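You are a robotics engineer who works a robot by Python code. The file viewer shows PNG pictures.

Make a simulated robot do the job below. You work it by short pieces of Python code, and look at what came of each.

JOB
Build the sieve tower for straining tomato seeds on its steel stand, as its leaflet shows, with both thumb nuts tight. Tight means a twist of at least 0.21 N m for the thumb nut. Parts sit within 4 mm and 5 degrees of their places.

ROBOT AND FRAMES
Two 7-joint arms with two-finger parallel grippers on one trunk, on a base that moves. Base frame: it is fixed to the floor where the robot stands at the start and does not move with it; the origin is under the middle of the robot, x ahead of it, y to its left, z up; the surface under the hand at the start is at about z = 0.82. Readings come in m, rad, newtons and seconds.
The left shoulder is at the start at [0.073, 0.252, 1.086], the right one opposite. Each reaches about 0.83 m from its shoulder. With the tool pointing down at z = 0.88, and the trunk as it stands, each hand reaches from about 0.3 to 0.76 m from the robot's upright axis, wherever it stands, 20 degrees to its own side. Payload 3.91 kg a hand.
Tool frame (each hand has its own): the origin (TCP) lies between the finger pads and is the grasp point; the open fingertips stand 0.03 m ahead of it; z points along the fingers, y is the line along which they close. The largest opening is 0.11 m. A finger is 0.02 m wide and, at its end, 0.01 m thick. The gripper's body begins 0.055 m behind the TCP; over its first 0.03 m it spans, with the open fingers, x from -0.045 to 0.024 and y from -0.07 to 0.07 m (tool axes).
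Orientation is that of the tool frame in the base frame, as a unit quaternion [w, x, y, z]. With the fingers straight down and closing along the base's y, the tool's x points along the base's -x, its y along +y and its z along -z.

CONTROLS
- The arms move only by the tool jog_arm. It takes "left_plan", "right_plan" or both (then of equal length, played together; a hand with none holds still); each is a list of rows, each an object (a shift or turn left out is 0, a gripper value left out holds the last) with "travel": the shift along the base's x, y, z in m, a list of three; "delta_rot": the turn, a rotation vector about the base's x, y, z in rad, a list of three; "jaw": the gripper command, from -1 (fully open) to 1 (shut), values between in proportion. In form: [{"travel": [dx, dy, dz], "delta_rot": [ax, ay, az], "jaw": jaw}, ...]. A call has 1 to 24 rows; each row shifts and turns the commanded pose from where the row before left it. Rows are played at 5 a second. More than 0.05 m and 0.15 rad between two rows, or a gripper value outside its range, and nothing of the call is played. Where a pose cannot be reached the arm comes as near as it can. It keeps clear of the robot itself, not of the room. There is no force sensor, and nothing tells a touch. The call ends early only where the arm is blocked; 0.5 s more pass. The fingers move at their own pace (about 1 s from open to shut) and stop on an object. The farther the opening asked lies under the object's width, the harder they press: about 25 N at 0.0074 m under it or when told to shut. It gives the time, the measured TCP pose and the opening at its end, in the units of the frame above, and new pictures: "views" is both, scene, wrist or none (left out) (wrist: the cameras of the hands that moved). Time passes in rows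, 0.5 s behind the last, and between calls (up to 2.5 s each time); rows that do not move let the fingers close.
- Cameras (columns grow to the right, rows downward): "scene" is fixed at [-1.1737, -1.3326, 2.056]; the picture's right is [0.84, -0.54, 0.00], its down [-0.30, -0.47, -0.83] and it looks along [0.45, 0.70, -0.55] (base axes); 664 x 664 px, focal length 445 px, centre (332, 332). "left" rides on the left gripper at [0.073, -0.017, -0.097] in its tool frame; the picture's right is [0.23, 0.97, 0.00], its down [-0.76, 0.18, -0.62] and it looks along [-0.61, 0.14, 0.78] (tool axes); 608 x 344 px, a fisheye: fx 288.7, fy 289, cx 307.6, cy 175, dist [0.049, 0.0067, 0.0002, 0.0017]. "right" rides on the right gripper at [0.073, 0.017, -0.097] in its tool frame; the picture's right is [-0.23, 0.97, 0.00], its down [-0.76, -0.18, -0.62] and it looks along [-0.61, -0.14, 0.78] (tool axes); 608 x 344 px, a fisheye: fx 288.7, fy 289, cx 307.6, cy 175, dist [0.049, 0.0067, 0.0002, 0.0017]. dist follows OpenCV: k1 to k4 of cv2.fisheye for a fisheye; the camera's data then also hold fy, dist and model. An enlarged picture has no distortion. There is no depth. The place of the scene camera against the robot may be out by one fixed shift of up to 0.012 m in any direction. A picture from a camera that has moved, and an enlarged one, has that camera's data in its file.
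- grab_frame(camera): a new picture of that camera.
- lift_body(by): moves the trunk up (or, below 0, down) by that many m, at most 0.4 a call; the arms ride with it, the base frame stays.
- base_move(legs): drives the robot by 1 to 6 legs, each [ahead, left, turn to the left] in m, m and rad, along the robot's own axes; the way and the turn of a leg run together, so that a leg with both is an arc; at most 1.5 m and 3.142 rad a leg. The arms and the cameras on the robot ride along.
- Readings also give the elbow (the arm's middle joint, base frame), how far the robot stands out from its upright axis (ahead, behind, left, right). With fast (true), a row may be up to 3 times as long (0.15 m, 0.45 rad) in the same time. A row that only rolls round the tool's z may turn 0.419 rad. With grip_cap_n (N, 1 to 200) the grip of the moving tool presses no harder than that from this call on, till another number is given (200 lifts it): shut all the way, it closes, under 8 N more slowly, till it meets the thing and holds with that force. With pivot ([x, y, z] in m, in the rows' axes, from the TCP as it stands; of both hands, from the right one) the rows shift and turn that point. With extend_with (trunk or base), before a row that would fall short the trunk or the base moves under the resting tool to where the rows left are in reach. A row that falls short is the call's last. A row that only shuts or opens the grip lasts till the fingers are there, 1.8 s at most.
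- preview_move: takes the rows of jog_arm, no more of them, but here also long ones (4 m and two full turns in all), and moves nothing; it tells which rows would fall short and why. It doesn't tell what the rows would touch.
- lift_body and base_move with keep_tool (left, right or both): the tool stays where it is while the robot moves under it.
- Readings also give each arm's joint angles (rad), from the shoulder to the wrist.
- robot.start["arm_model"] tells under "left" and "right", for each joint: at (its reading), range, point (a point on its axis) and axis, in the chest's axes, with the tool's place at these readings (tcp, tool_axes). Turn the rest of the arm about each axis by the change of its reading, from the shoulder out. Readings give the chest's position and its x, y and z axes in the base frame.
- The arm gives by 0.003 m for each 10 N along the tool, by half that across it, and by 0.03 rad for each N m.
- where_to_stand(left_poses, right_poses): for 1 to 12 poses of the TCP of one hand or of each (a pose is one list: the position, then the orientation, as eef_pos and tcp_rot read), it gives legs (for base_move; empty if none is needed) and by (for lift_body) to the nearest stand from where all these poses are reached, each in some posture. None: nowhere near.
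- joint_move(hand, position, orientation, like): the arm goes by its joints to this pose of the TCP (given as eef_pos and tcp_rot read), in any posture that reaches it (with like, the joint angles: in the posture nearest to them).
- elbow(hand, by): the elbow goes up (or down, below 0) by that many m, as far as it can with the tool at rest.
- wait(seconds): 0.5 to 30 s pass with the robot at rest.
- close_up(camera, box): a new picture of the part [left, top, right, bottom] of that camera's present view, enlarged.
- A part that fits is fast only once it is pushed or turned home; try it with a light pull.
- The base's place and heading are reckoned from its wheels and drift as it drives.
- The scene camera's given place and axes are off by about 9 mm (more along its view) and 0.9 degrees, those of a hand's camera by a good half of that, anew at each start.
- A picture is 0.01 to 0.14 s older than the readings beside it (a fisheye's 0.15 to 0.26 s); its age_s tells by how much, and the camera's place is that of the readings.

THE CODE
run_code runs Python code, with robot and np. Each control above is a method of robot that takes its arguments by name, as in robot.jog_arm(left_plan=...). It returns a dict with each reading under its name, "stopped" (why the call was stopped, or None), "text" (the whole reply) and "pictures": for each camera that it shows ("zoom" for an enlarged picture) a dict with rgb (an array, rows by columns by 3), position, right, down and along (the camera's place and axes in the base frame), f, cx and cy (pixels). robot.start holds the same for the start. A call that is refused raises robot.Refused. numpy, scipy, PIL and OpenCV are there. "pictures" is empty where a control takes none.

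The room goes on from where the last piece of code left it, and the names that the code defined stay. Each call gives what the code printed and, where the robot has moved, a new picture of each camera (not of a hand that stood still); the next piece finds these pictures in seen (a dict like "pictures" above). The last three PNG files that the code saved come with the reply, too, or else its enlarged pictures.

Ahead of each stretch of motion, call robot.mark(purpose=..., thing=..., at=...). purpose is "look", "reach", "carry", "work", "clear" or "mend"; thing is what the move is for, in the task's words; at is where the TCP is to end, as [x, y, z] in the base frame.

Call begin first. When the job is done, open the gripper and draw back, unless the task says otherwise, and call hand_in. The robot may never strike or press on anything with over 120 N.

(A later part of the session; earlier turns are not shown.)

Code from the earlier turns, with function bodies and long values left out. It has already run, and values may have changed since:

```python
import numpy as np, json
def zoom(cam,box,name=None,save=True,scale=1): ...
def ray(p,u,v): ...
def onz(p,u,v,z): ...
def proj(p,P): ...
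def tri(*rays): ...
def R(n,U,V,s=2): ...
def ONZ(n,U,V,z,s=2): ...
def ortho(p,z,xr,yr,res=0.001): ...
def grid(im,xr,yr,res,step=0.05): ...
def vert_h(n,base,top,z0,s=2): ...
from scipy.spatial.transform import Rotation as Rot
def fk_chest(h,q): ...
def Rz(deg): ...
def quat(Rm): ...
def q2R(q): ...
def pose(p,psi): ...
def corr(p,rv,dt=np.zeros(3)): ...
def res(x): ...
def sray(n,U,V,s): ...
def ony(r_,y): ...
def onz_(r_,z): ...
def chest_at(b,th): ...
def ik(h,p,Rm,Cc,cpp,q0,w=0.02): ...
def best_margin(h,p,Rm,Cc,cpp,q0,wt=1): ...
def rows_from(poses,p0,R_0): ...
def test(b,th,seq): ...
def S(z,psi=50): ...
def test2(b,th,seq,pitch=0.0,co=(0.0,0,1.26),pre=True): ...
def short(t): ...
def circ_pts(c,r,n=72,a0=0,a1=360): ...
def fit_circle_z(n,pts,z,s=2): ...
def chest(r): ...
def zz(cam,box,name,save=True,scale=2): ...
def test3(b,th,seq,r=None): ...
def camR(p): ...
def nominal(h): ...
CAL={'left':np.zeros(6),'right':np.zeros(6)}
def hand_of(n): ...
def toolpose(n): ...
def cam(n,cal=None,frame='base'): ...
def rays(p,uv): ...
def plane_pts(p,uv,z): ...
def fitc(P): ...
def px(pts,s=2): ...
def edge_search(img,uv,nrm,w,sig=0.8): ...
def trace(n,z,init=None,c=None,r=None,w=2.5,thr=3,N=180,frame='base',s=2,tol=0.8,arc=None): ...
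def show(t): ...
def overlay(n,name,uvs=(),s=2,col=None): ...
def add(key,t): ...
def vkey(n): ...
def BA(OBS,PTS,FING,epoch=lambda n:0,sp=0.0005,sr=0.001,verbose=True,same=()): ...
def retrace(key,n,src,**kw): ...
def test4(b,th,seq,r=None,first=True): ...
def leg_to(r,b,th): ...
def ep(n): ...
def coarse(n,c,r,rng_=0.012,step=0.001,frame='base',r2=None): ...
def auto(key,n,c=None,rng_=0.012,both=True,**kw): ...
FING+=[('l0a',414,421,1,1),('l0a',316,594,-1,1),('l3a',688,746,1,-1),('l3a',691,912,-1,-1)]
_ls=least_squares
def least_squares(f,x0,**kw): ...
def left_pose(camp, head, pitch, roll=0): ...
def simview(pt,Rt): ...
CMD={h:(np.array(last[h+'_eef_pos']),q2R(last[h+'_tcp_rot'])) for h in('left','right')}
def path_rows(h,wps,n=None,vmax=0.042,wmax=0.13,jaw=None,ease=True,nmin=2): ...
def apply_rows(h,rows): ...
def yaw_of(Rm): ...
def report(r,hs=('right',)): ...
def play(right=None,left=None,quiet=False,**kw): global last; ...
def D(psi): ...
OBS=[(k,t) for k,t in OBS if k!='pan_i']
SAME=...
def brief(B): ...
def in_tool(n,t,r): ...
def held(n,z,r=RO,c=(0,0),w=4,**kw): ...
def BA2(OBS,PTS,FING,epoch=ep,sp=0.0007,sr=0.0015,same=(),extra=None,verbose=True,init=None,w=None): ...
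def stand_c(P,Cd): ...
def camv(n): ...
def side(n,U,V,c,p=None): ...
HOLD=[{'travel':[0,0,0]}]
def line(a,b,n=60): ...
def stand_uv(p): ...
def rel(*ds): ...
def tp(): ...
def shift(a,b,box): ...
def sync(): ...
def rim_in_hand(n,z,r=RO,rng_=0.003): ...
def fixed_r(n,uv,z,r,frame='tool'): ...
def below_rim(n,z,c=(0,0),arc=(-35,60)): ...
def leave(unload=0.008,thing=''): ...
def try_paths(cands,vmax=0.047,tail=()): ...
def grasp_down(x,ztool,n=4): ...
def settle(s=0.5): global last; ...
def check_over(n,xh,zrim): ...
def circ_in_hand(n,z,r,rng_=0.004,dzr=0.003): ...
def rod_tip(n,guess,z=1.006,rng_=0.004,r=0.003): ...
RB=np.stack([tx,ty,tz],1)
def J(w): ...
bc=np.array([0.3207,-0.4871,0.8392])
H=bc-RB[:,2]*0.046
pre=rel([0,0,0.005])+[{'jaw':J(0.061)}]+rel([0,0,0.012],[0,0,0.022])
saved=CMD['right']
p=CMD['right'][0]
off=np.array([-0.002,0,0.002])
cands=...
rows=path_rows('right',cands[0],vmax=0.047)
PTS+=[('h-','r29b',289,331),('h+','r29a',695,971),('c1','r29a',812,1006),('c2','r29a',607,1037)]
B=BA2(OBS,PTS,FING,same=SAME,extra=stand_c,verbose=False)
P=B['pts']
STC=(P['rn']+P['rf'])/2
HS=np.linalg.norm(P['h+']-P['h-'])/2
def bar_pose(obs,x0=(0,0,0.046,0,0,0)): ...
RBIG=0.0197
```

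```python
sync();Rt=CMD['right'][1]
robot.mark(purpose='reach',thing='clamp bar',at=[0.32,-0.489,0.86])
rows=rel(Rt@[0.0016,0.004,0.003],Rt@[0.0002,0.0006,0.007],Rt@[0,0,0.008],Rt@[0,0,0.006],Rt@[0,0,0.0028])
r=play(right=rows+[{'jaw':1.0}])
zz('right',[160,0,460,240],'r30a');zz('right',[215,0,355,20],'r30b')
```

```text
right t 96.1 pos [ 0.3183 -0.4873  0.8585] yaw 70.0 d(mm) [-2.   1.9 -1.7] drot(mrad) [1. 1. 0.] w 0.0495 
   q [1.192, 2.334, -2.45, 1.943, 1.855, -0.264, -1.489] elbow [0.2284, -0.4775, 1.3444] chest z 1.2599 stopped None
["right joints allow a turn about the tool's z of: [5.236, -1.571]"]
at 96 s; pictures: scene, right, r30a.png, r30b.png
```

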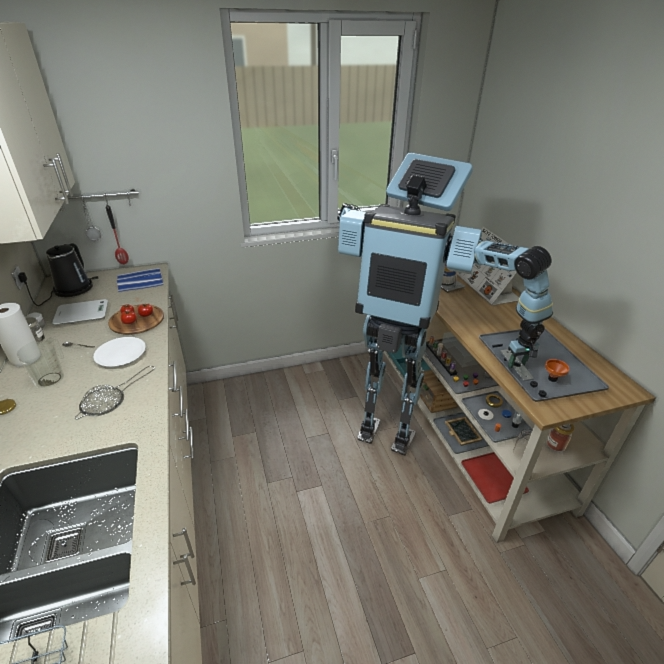

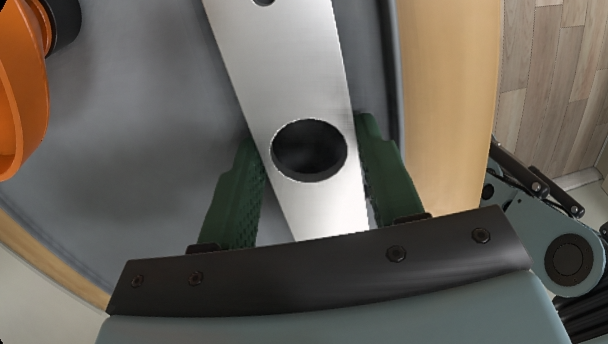

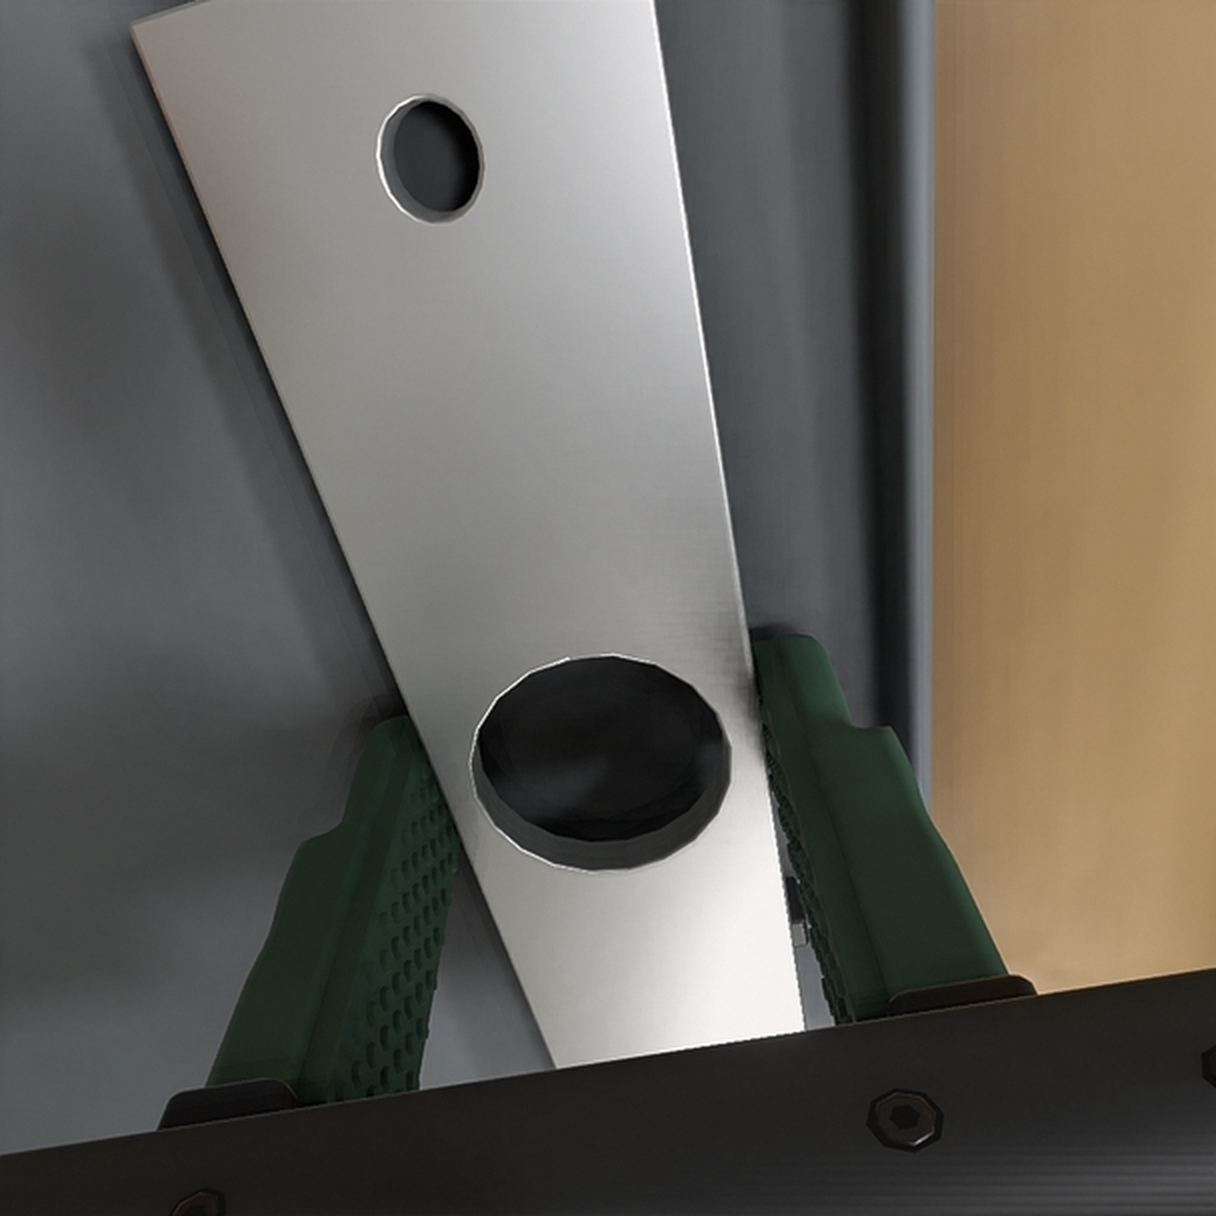

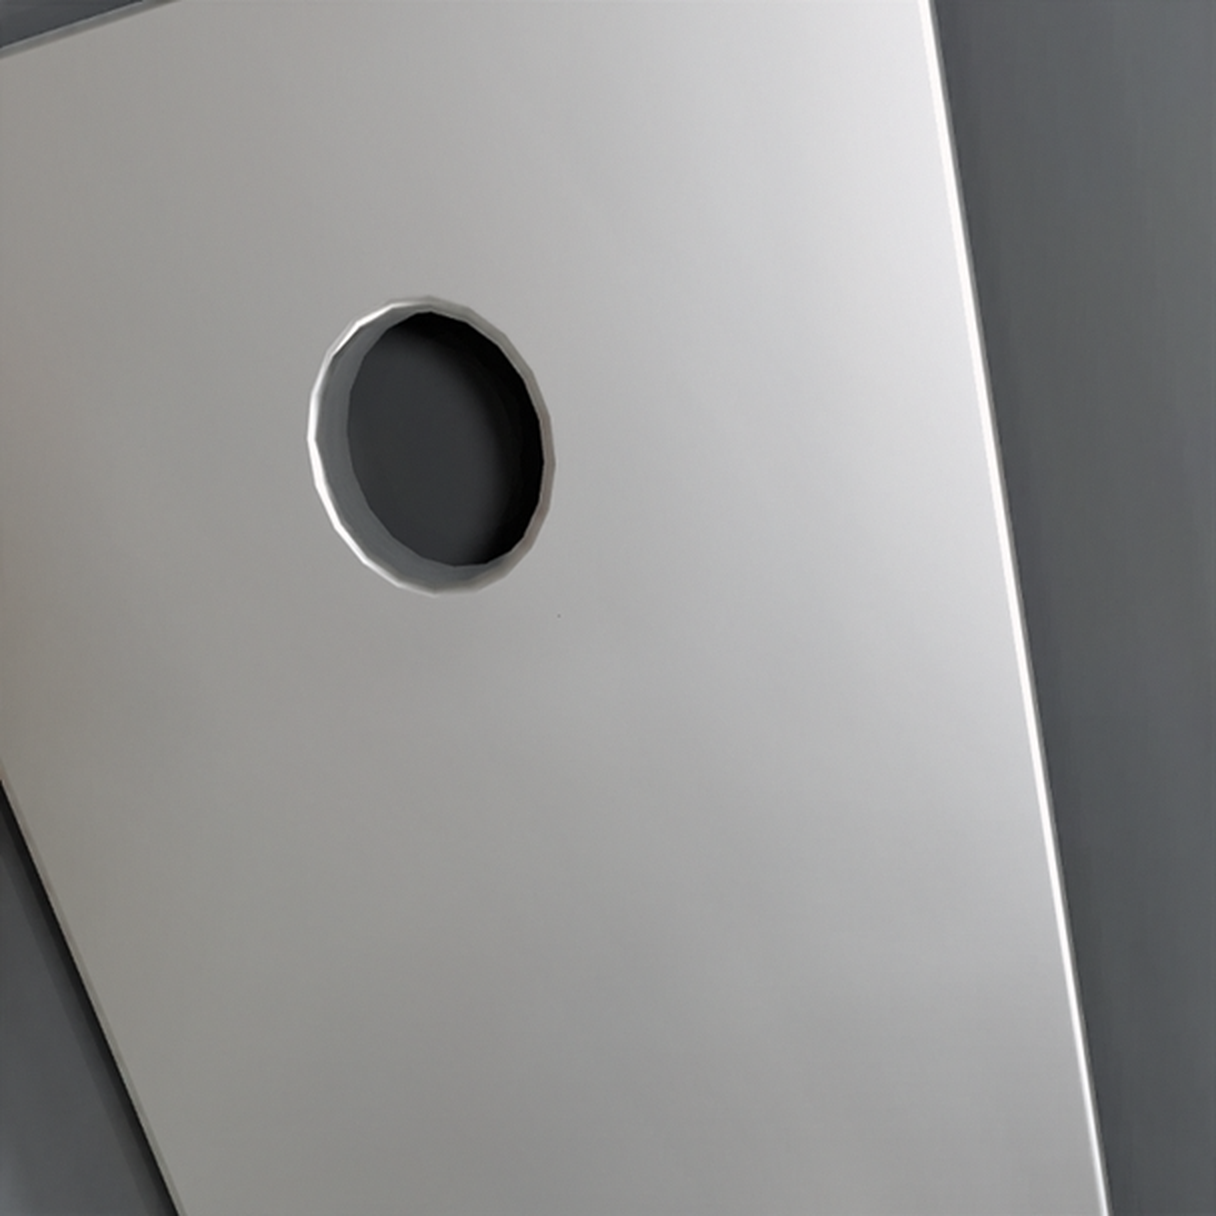

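```python
obs30=[('hn','r30b',431,446),('c4','r30a',134,24),('e+','r30b',936,4),('e+','r30b',1110,1212),('e+','r30a',750,640),('e+','r30a',803,1028),('e-','r30a',412,720),('e-','r30a',556,1066),('big','r30a',470,765),('big','r30a',733,757),('big','r30a',605,653),('big','r30a',600,872)]
xb=bar_pose(obs30,(0,0,0.02,0,0,0))
rod_dir=np.degrees(np.arctan2(*(P['rf']-P['rn'])[[1,0]]));print(rod_dir)
p=sync()
Rg=D(rod_dir)@Rot.from_rotvec([0,xb[4],xb[5]]).as_matrix().T
T=np.array([STC[0],STC[1],1.022])-Rg@xb[:3]-np.array([-0.001,0.0005,-0.002]);print(T)
rows=try_paths([[(p+[0.002,0.0,0.03],CMD['right'][1]),([0.42,-0.44,0.93],D(71)),([0.55,-0.28,0.948],D(74)),([0.59,-0.1,0.99],D(78)),([0.596,0.03,1.06],D(81)),([0.606,0.2,1.062],Rg),(T,Rg)]],vmax=0.046)
print((np.cumsum([w['travel'] for w in rows],0)+p)[-9:])
robot.mark(purpose='carry',thing='clamp bar',at=[0.608,0.2366,1.011])
r=play(right=rows+HOLD*2);print(tp()[0],tp()[0]-CMD['right'][0])
zz('right',[160,0,460,240],'r31a');zz('right',[215,0,355,20],'r31b');zz('left',[190,110,390,220],'l19b')
```

```text
bar in tool [-0.0006  0.0002  0.0187 -0.0452  0.0028  0.004 ] res [ 0.8  0.1 -0.7 -0.8  0.6  0.3  0.8 -0.7 -1.5  0.4  0.3  0.4  1.3 -0.3]
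84.64270445189213
[0.6094 0.2355 1.0427]
22 every row is in reach
[[ 0.5925 -0.0561  1.015 ]
 [ 0.5939 -0.0199  1.0411]
 [ 0.5955  0.0206  1.059 ]
 [ 0.5978  0.0651  1.0608]
 [ 0.6002  0.1097  1.0614]
 [ 0.6028  0.1542  1.0618]
 [ 0.6059  0.1988  1.062 ]
 [ 0.6083  0.2247  1.0506]
 [ 0.6094  0.2355  1.0427]]
right t 101.1 pos [0.6075 0.2393 1.0418] yaw 84.8 d(mm) [-1.9  3.8 -0.9] drot(mrad) [-2. -4. -1.] w 0.0495 
   q [1.456, 0.384, -1.244, 1.382, 1.288, -1.744, 0.045] elbow [0.5644, -0.0631, 1.1843] chest z 1.26 stopped None
["right joints allow a turn about the tool's z of: [2.967, -2.967]"]
[0.6078 0.2379 1.0416] [-0.0016  0.0024 -0.0011]
at 101 s; pictures: scene, right, r31a.png, r31b.png, l19b.png
```

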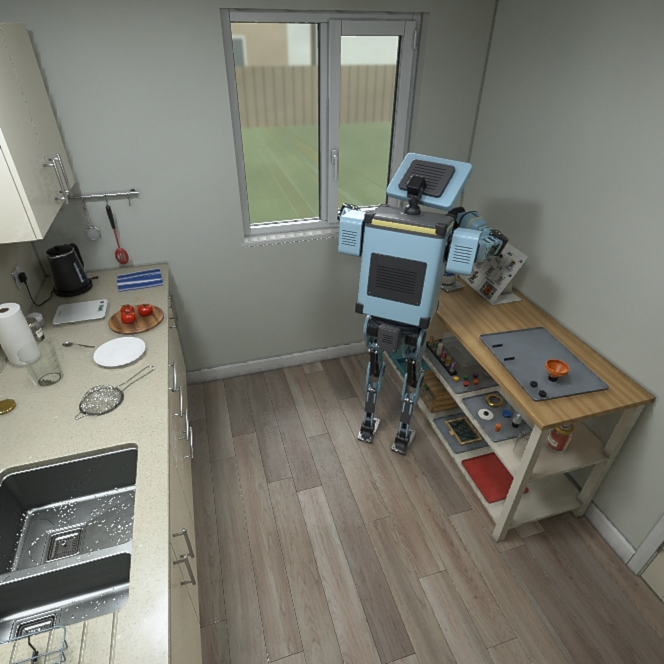

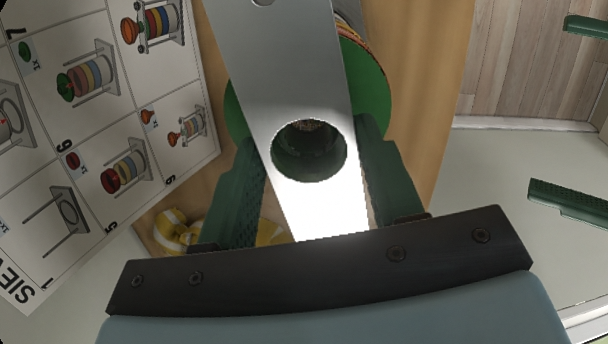

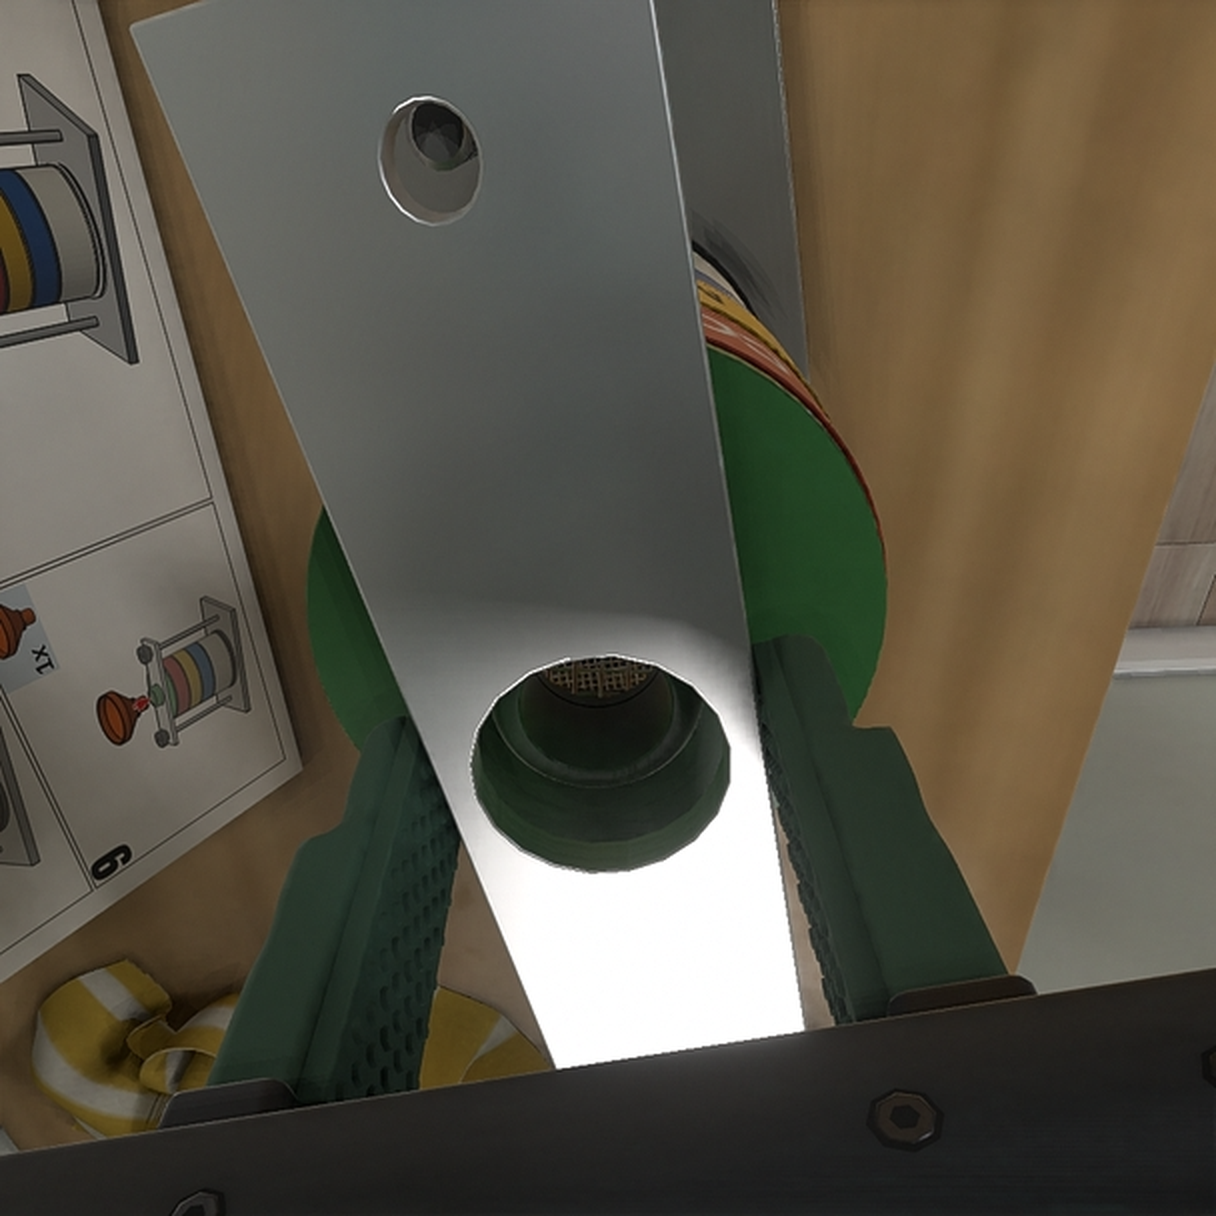

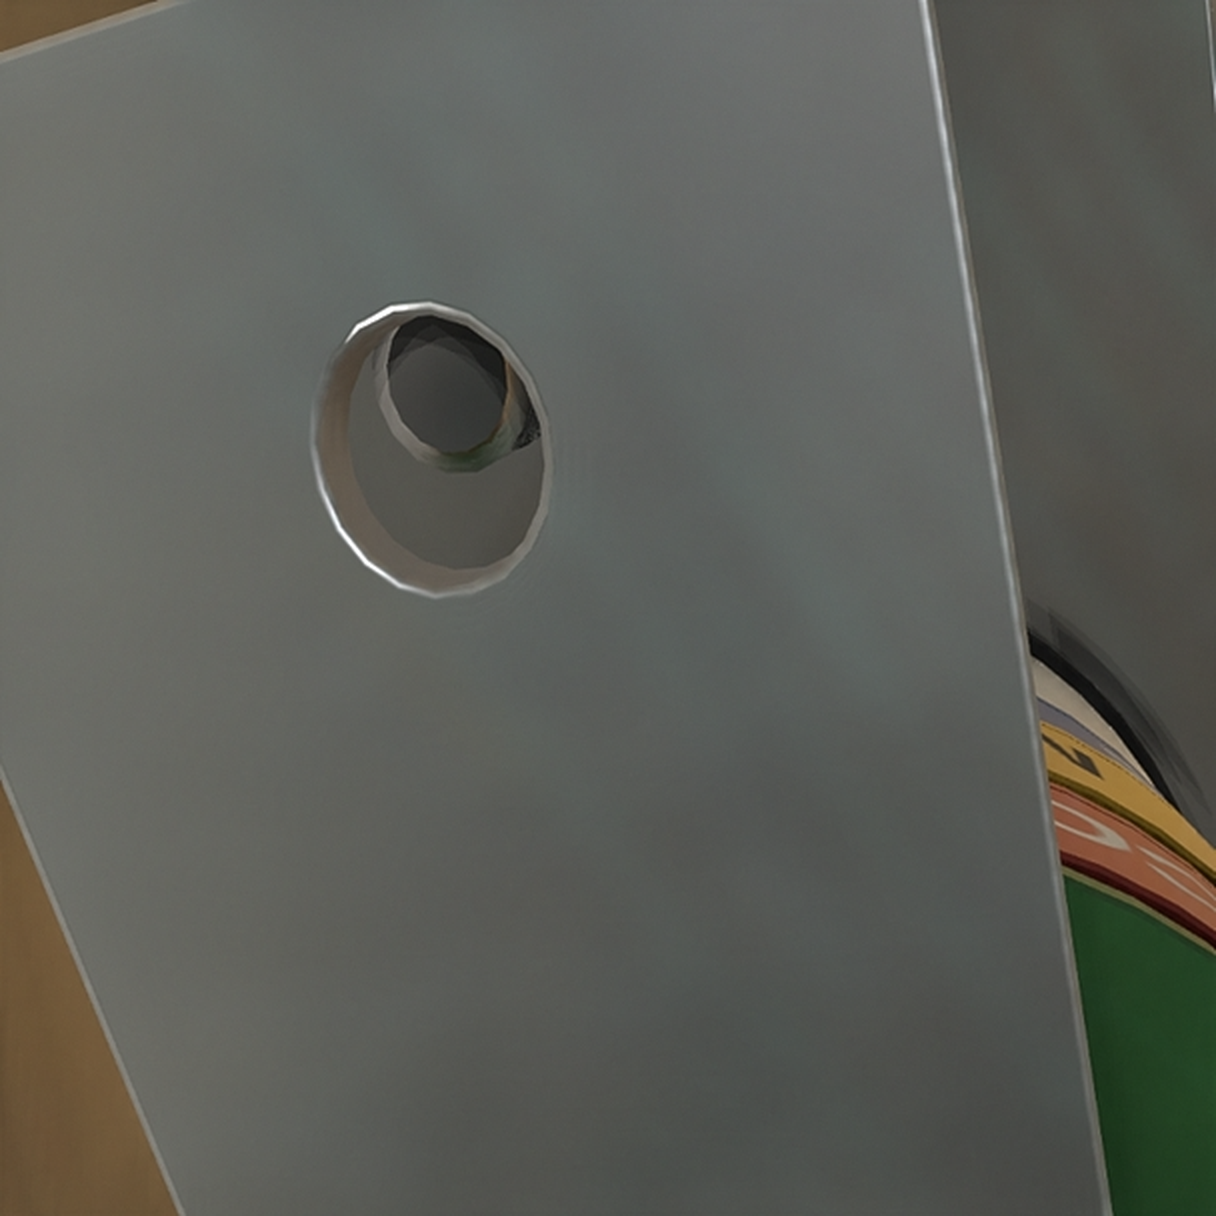

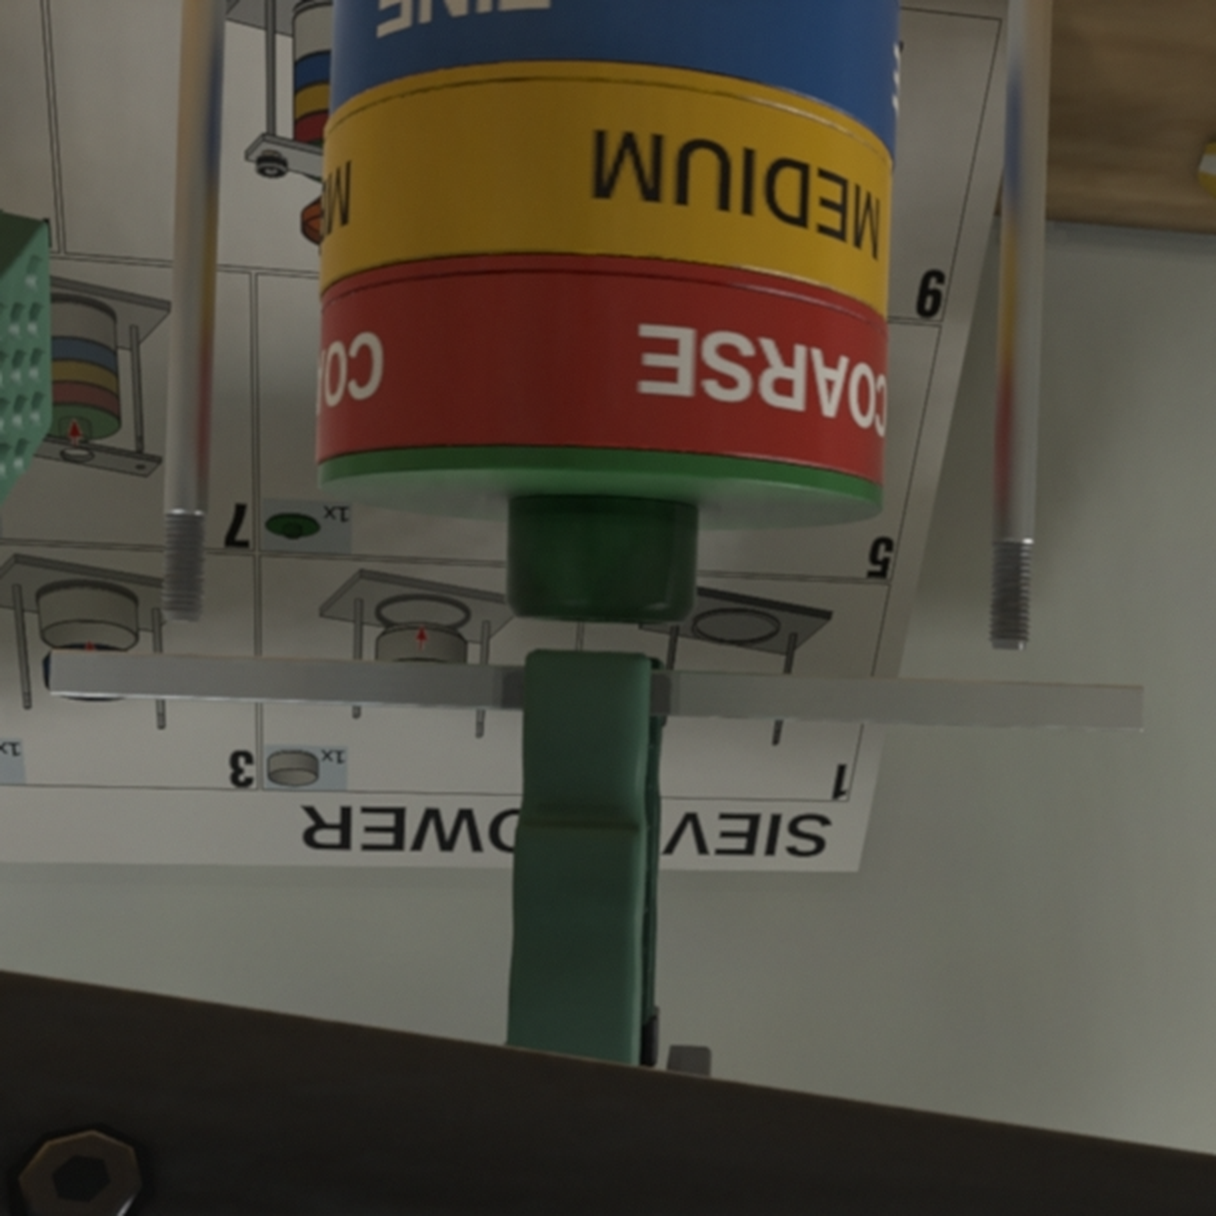

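```python
zz('right',[300,0,400,60],'r31c')
Rt,pt=toolpose('r31b');pb=cam('r31b',frame='tool')
hole=plane_pts(pb,px([(431,449)]),0.0187)[0][0]
rod=plane_pts(cam('r31b'),px([(447,383)]),1.006)[0][0];holeb=pt+Rt@hole
print('hole',holeb,'rod',rod,'offset',rod-holeb,'hole radius',np.linalg.norm(plane_pts(pb,px([(316,440),(546,460)]),0.0187)[0]-hole,axis=1))
e=plane_pts(cam('r31a'),px([(777,2),(805,350)]),0.832)[0];print('plate edge',e,np.degrees(np.arctan2(*(e[1]-e[0])[[1,0]])))
ea=plane_pts(cam('r31a',frame='tool'),px([(654,2),(803,1028),(134,24),(556,1066)]),0.0187)[0]@Rt.T+pt
print('bar edges',np.degrees(np.arctan2(*(ea[1]-ea[0])[[1,0]])),np.degrees(np.arctan2(*(ea[3]-ea[2])[[1,0]])))
td=trace('r31a',0.9822,[(307,600),(330,700),(887,580),(860,460),(800,400),(720,352)],w=3);show(td)
overlay('r31c','r31c',stand_uv(cam('r31c')))
```

```text
hole [0.6007 0.1609 1.0227] rod [0.6014 0.1588 1.006 ] offset [ 0.0006 -0.0021 -0.0167] hole radius [0.0051 0.0051]
plate edge [[0.5359 0.1595 0.832 ]
 [0.5437 0.238  0.832 ]] 84.33863967711906
bar edges 84.66483912307676 84.80894995221757
r31a [0.608  0.237  0.9822] 0.0526 rms 0.36 70
at 101 s; pictures: r31c.png
```

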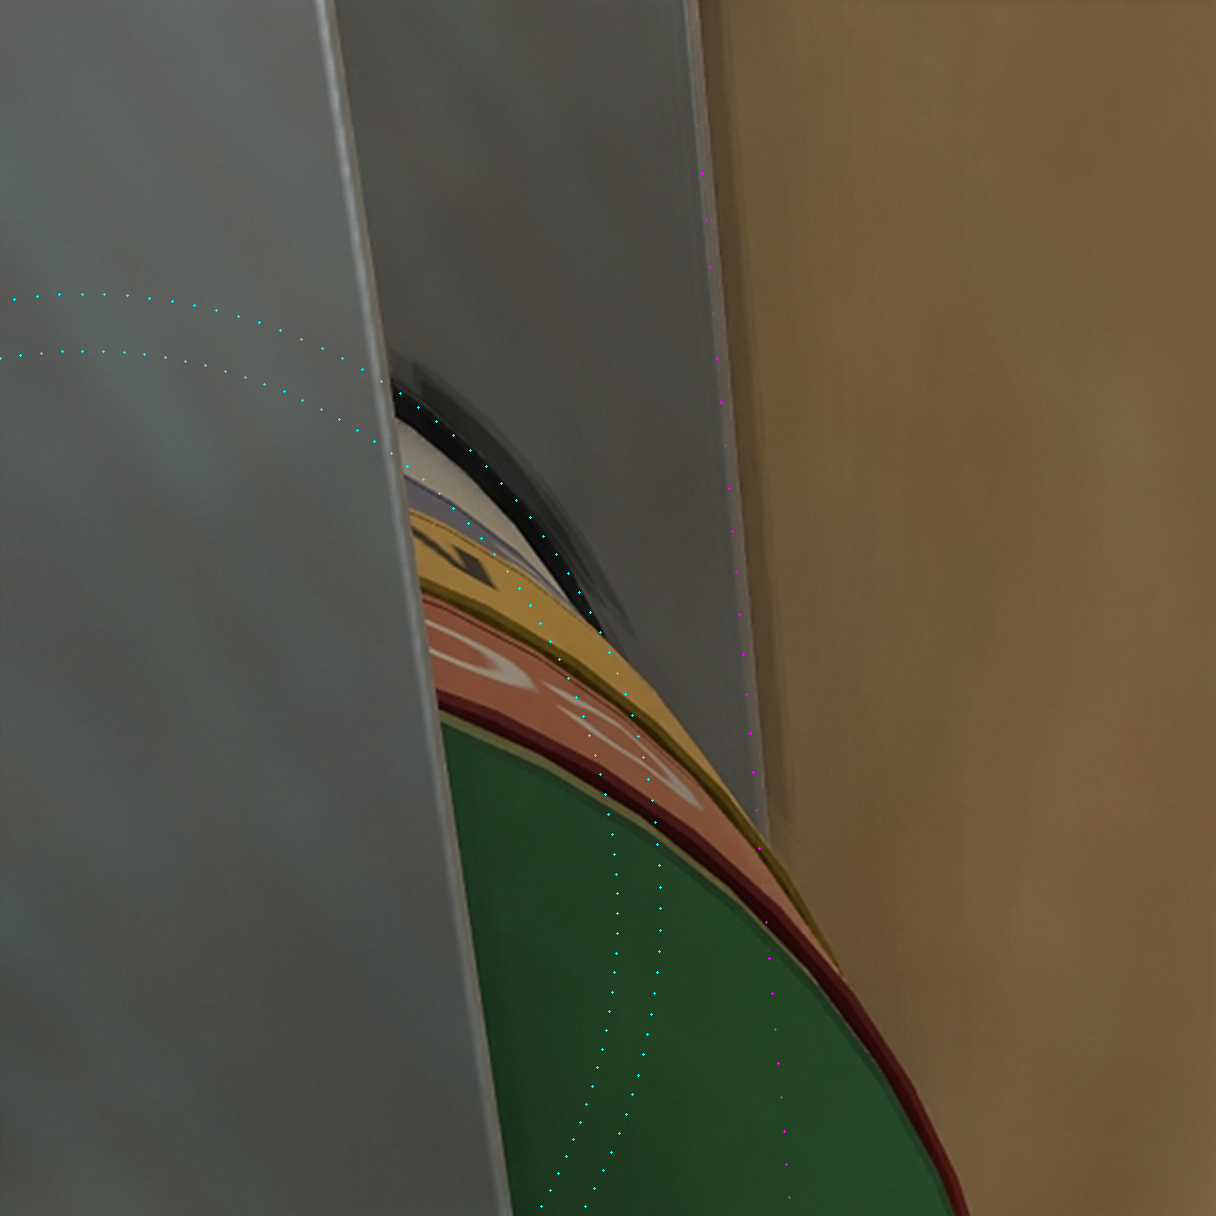

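```python
sync()
robot.mark(purpose='carry',thing='clamp bar',at=[0.6085,0.236,1.011])
rows=[{'travel':[0.0008,-0.002,-0.002],'delta_rot':[0,0,-0.0026]}]+rel([0,0,-0.002])
r=play(right=rows+HOLD*2)
zz('right',[215,0,355,20],'r32b');zz('left',[190,110,390,220],'l20b')
```

```text
right t 101.9 pos [0.6076 0.237  1.0391] yaw 84.8 d(mm) [-1.   1.1  1.5] drot(mrad) [-2. -4.  2.] w 0.0495 
   q [1.449, 0.393, -1.246, 1.389, 1.286, -1.738, 0.042] elbow [0.5628, -0.0644, 1.1846] chest z 1.26 stopped None
["right joints allow a turn about the tool's z of: [2.967, -2.967]"]
at 102 s; pictures: scene, right, r32b.png, l20b.png
```

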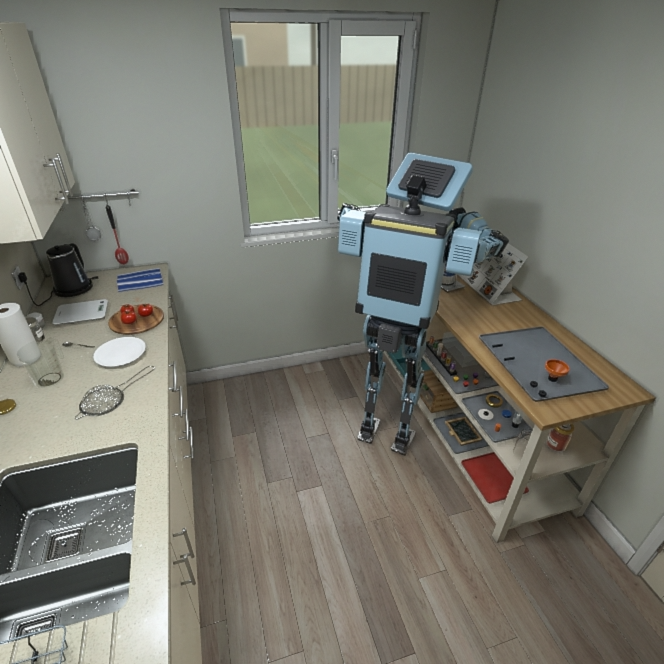

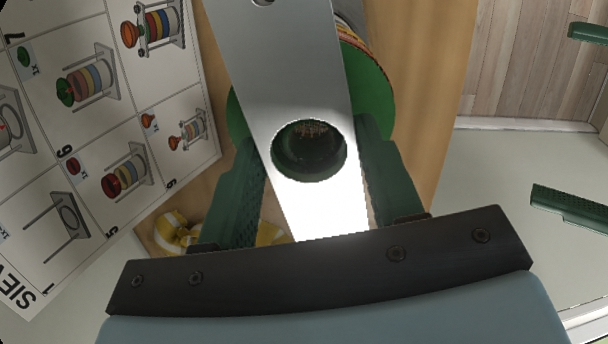

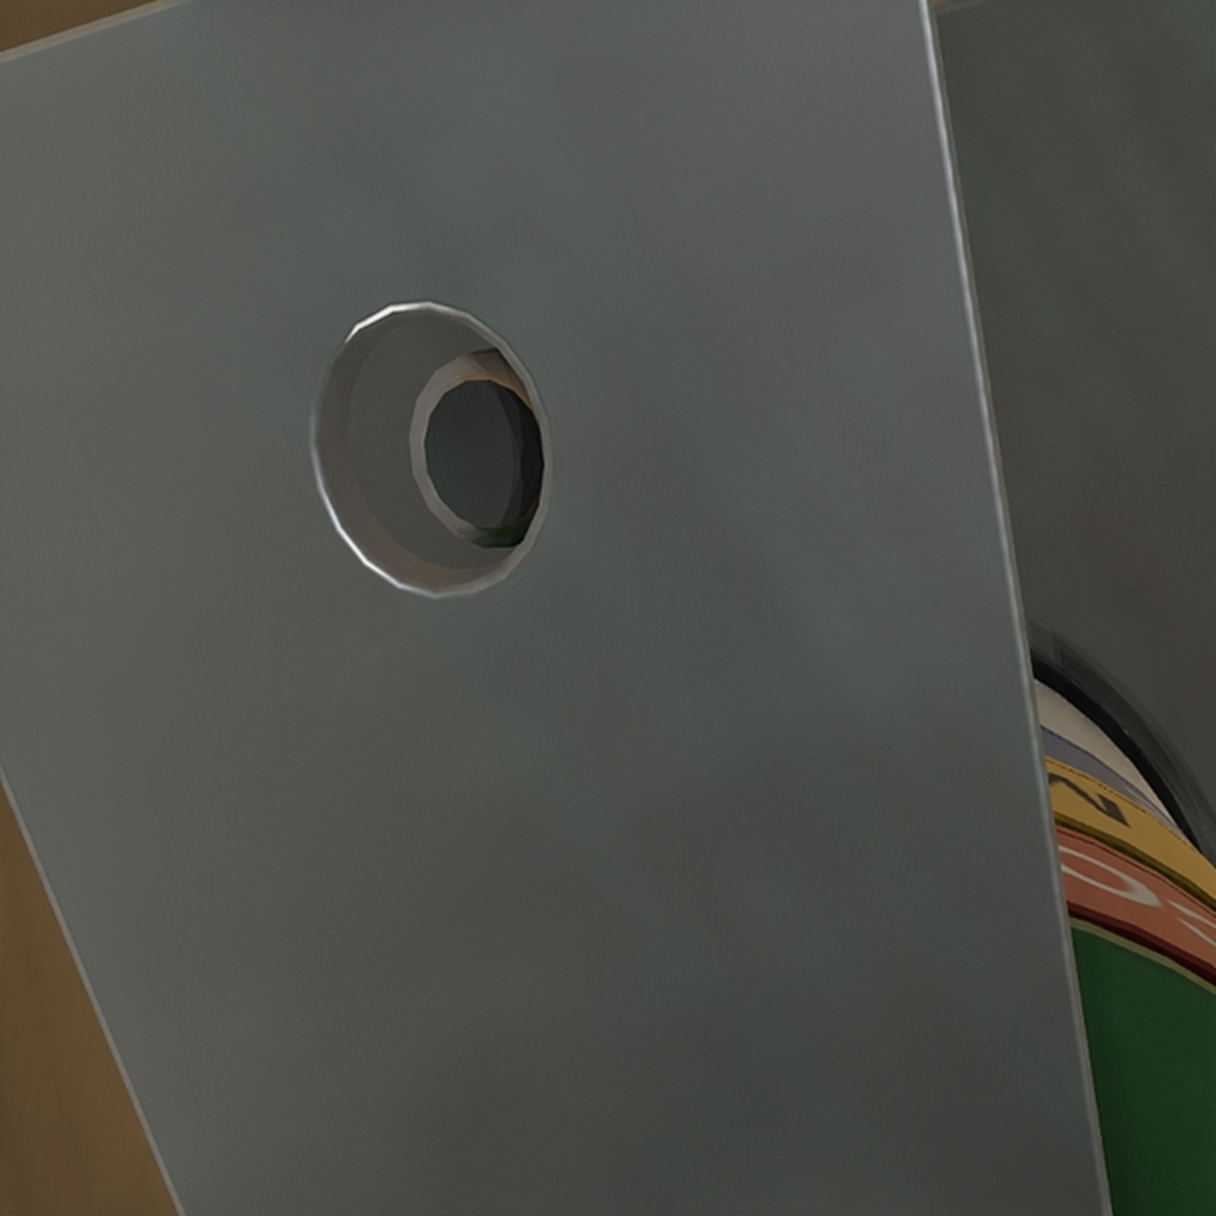

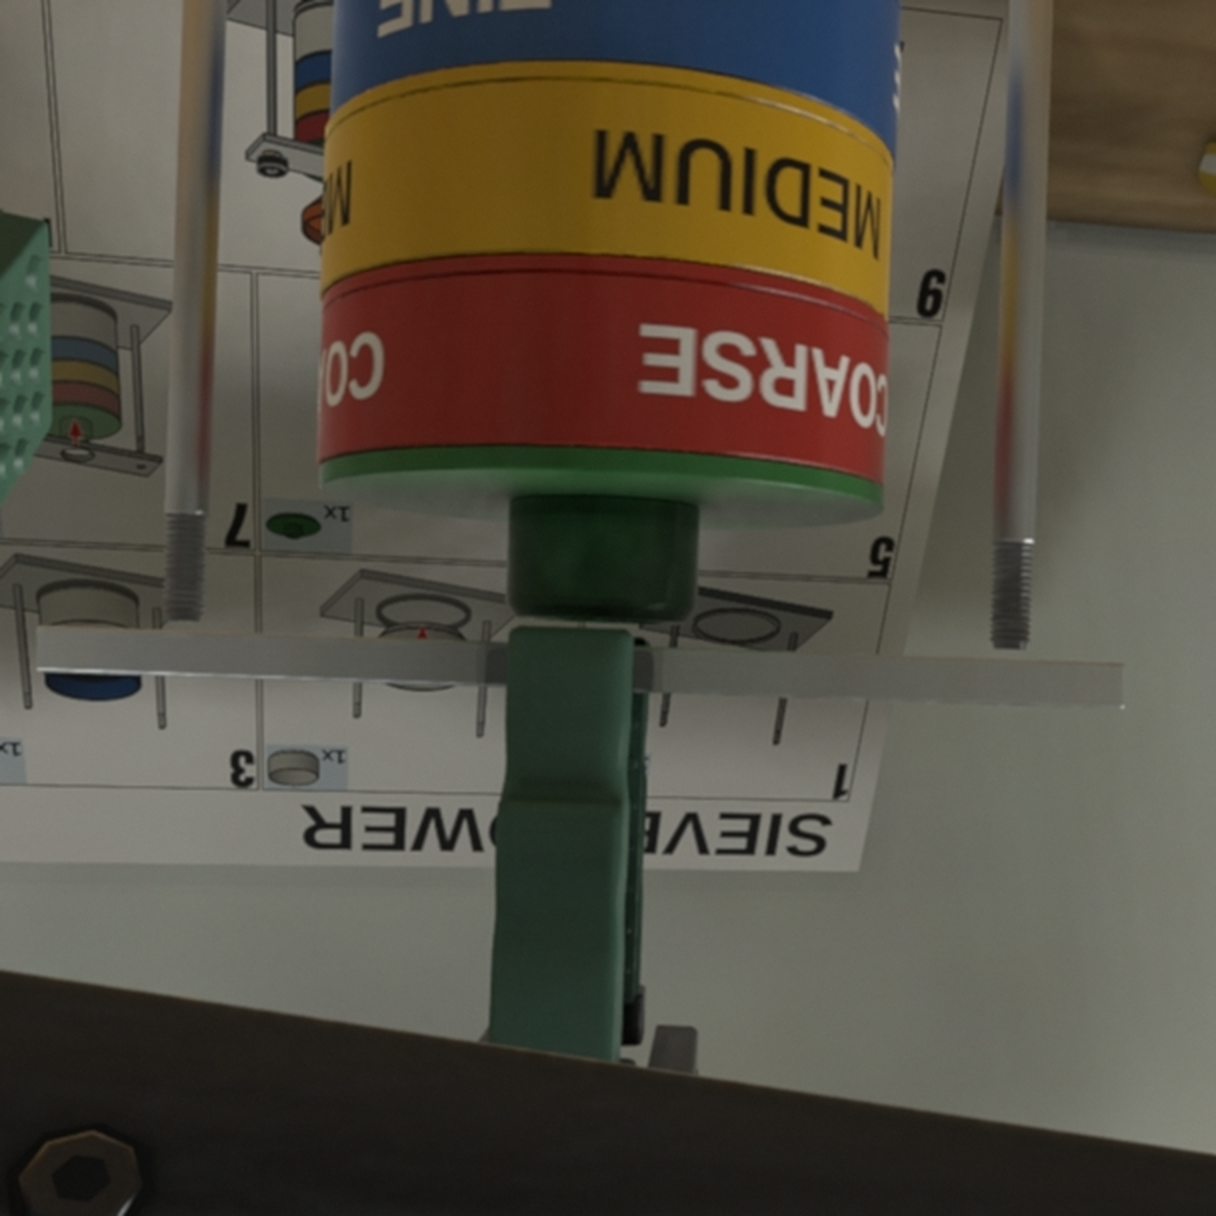

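```python
Rt,pt=toolpose('r32b');pb=cam('r32b',frame='tool')
off=Rt@(plane_pts(pb,px([(486,455)]),0.0187+0.0105)[0][0]-plane_pts(pb,px([(431,449)]),0.0187)[0][0]);print(off)
p0=sync()
r=play(right=rel([off[0]*0.85,off[1]*0.85,0],[0,0,-0.002],[0,0,-0.003],[0,0,-0.003])+HOLD)
print(tp()[0]-p0)
zz('right',[215,0,355,20],'r33b');zz('left',[190,110,390,220],'l21b')
```

```text
[-0.0009  0.0011 -0.0105]
right t 103.0 pos [0.6082 0.2368 1.0309] yaw 84.8 d(mm) [-0.6  1.2  3. ] drot(mrad) [-2. -4.  2.] w 0.0495 
   q [1.435, 0.393, -1.25, 1.388, 1.278, -1.726, 0.042] elbow [0.5647, -0.0648, 1.1813] chest z 1.26 stopped None
["right joints allow a turn about the tool's z of: [3.142, -2.967]"]
[-0.0011 -0.0003 -0.0069]
at 103 s; pictures: scene, right, r33b.png, l21b.png
```

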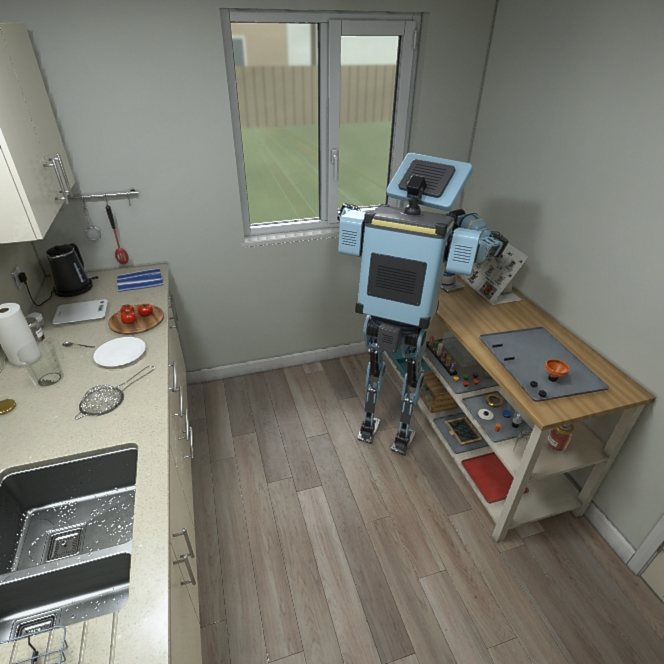

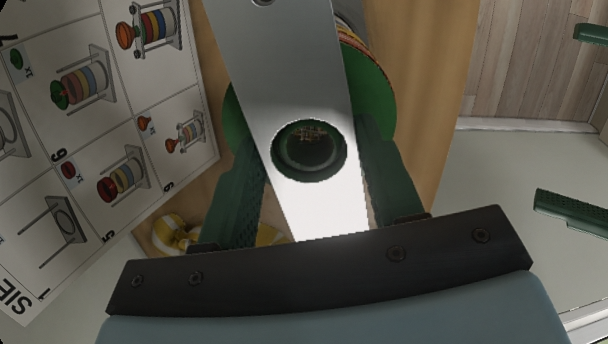

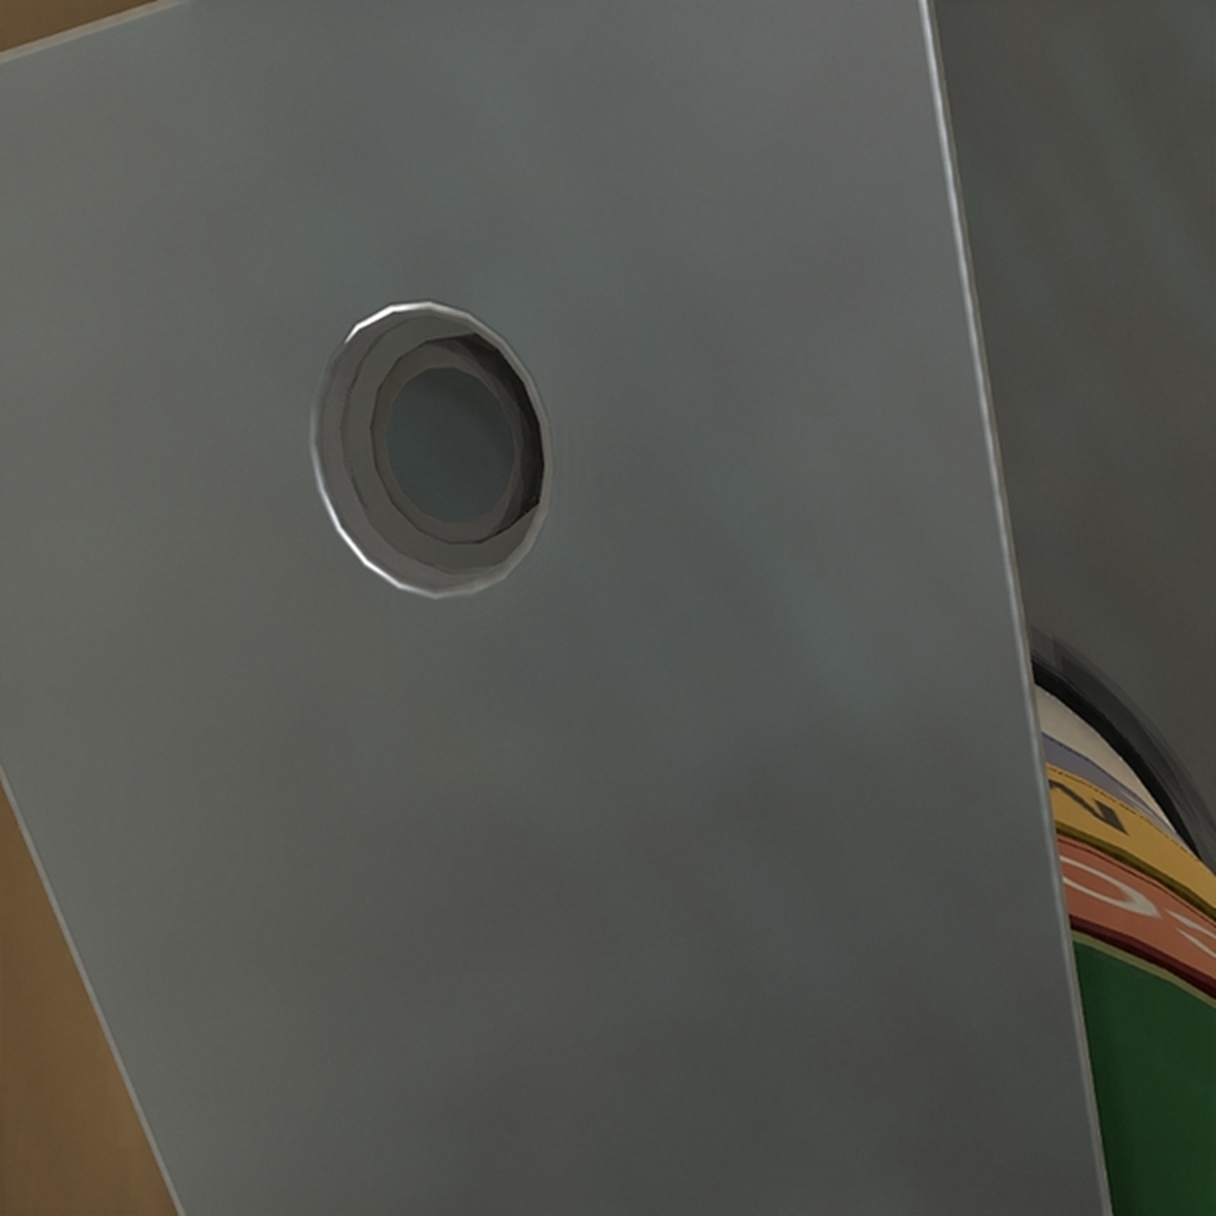

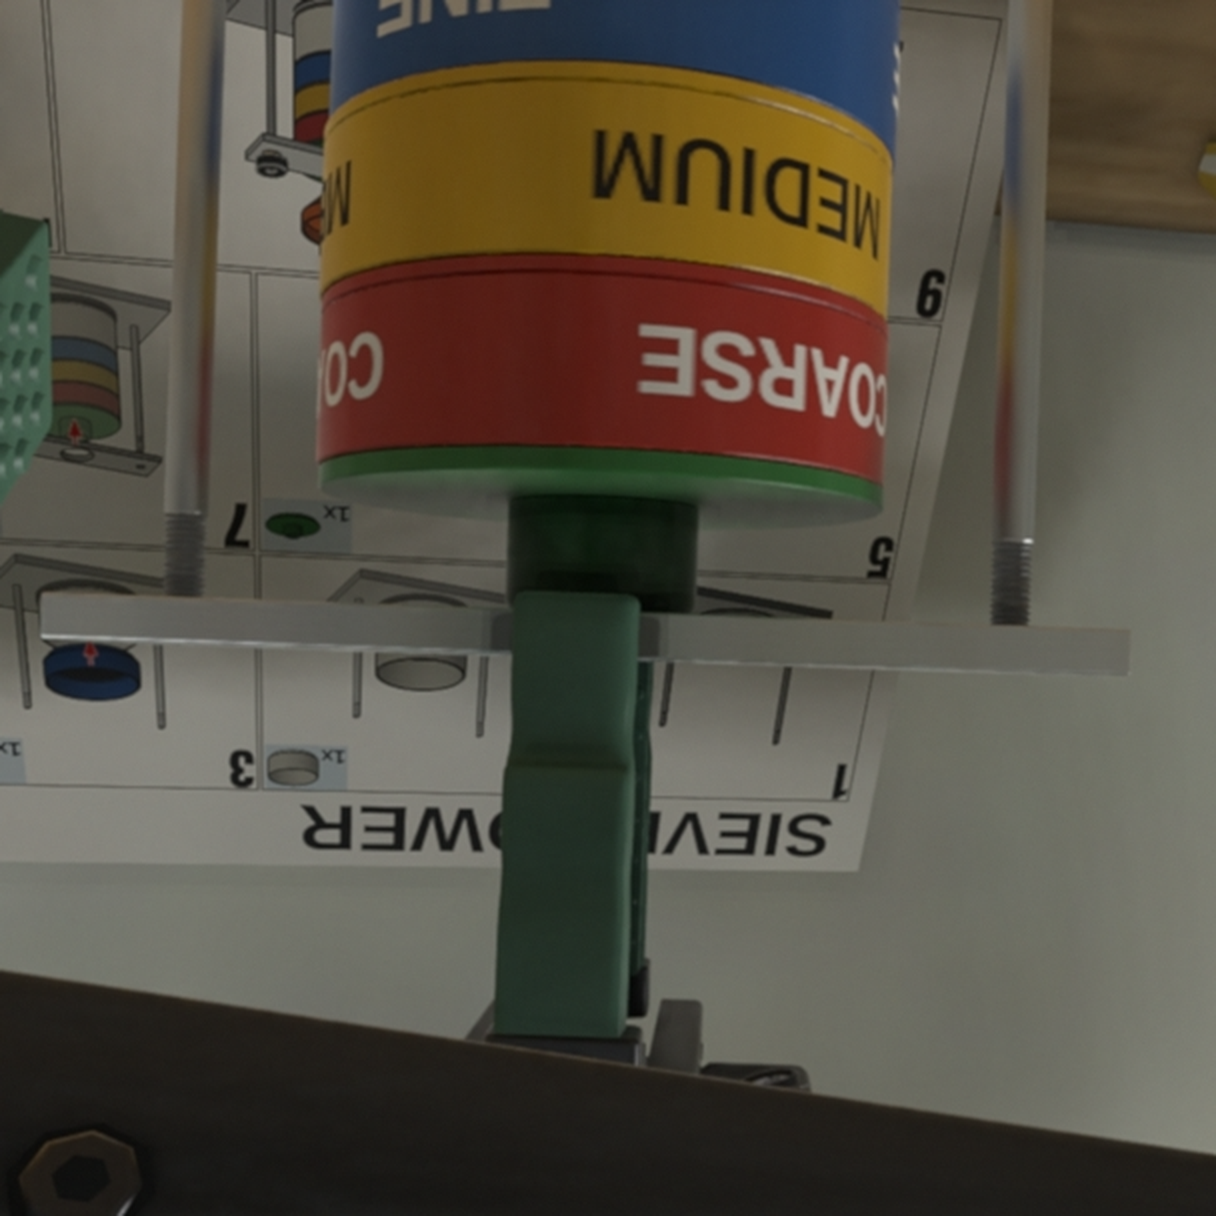

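```python
p0=sync()
robot.mark(purpose='carry',thing='clamp bar',at=[0.608,0.236,1.013])
r=play(right=rel([0,0,-0.004],[0,0,-0.005],[0,0,-0.0045],[0,0,-0.0025])+HOLD)
print(tp()[0]-p0,tp()[0])
zz('left',[190,110,390,220],'l22b')
```

```text
right t 104.2 pos [0.6089 0.2383 1.0139] yaw 84.8 d(mm) [0.4 3.9 0.9] drot(mrad) [-2. -4.  2.] w 0.0495 
   q [1.412, 0.389, -1.258, 1.375, 1.258, -1.702, 0.033] elbow [0.5619, -0.0652, 1.1724] chest z 1.26 stopped None
["right joints allow a turn about the tool's z of: [3.142, -2.967]"]
[-0.0003  0.0019 -0.0143] [0.6083 0.2362 1.0147]
at 104 s; pictures: scene, right, l22b.png
```

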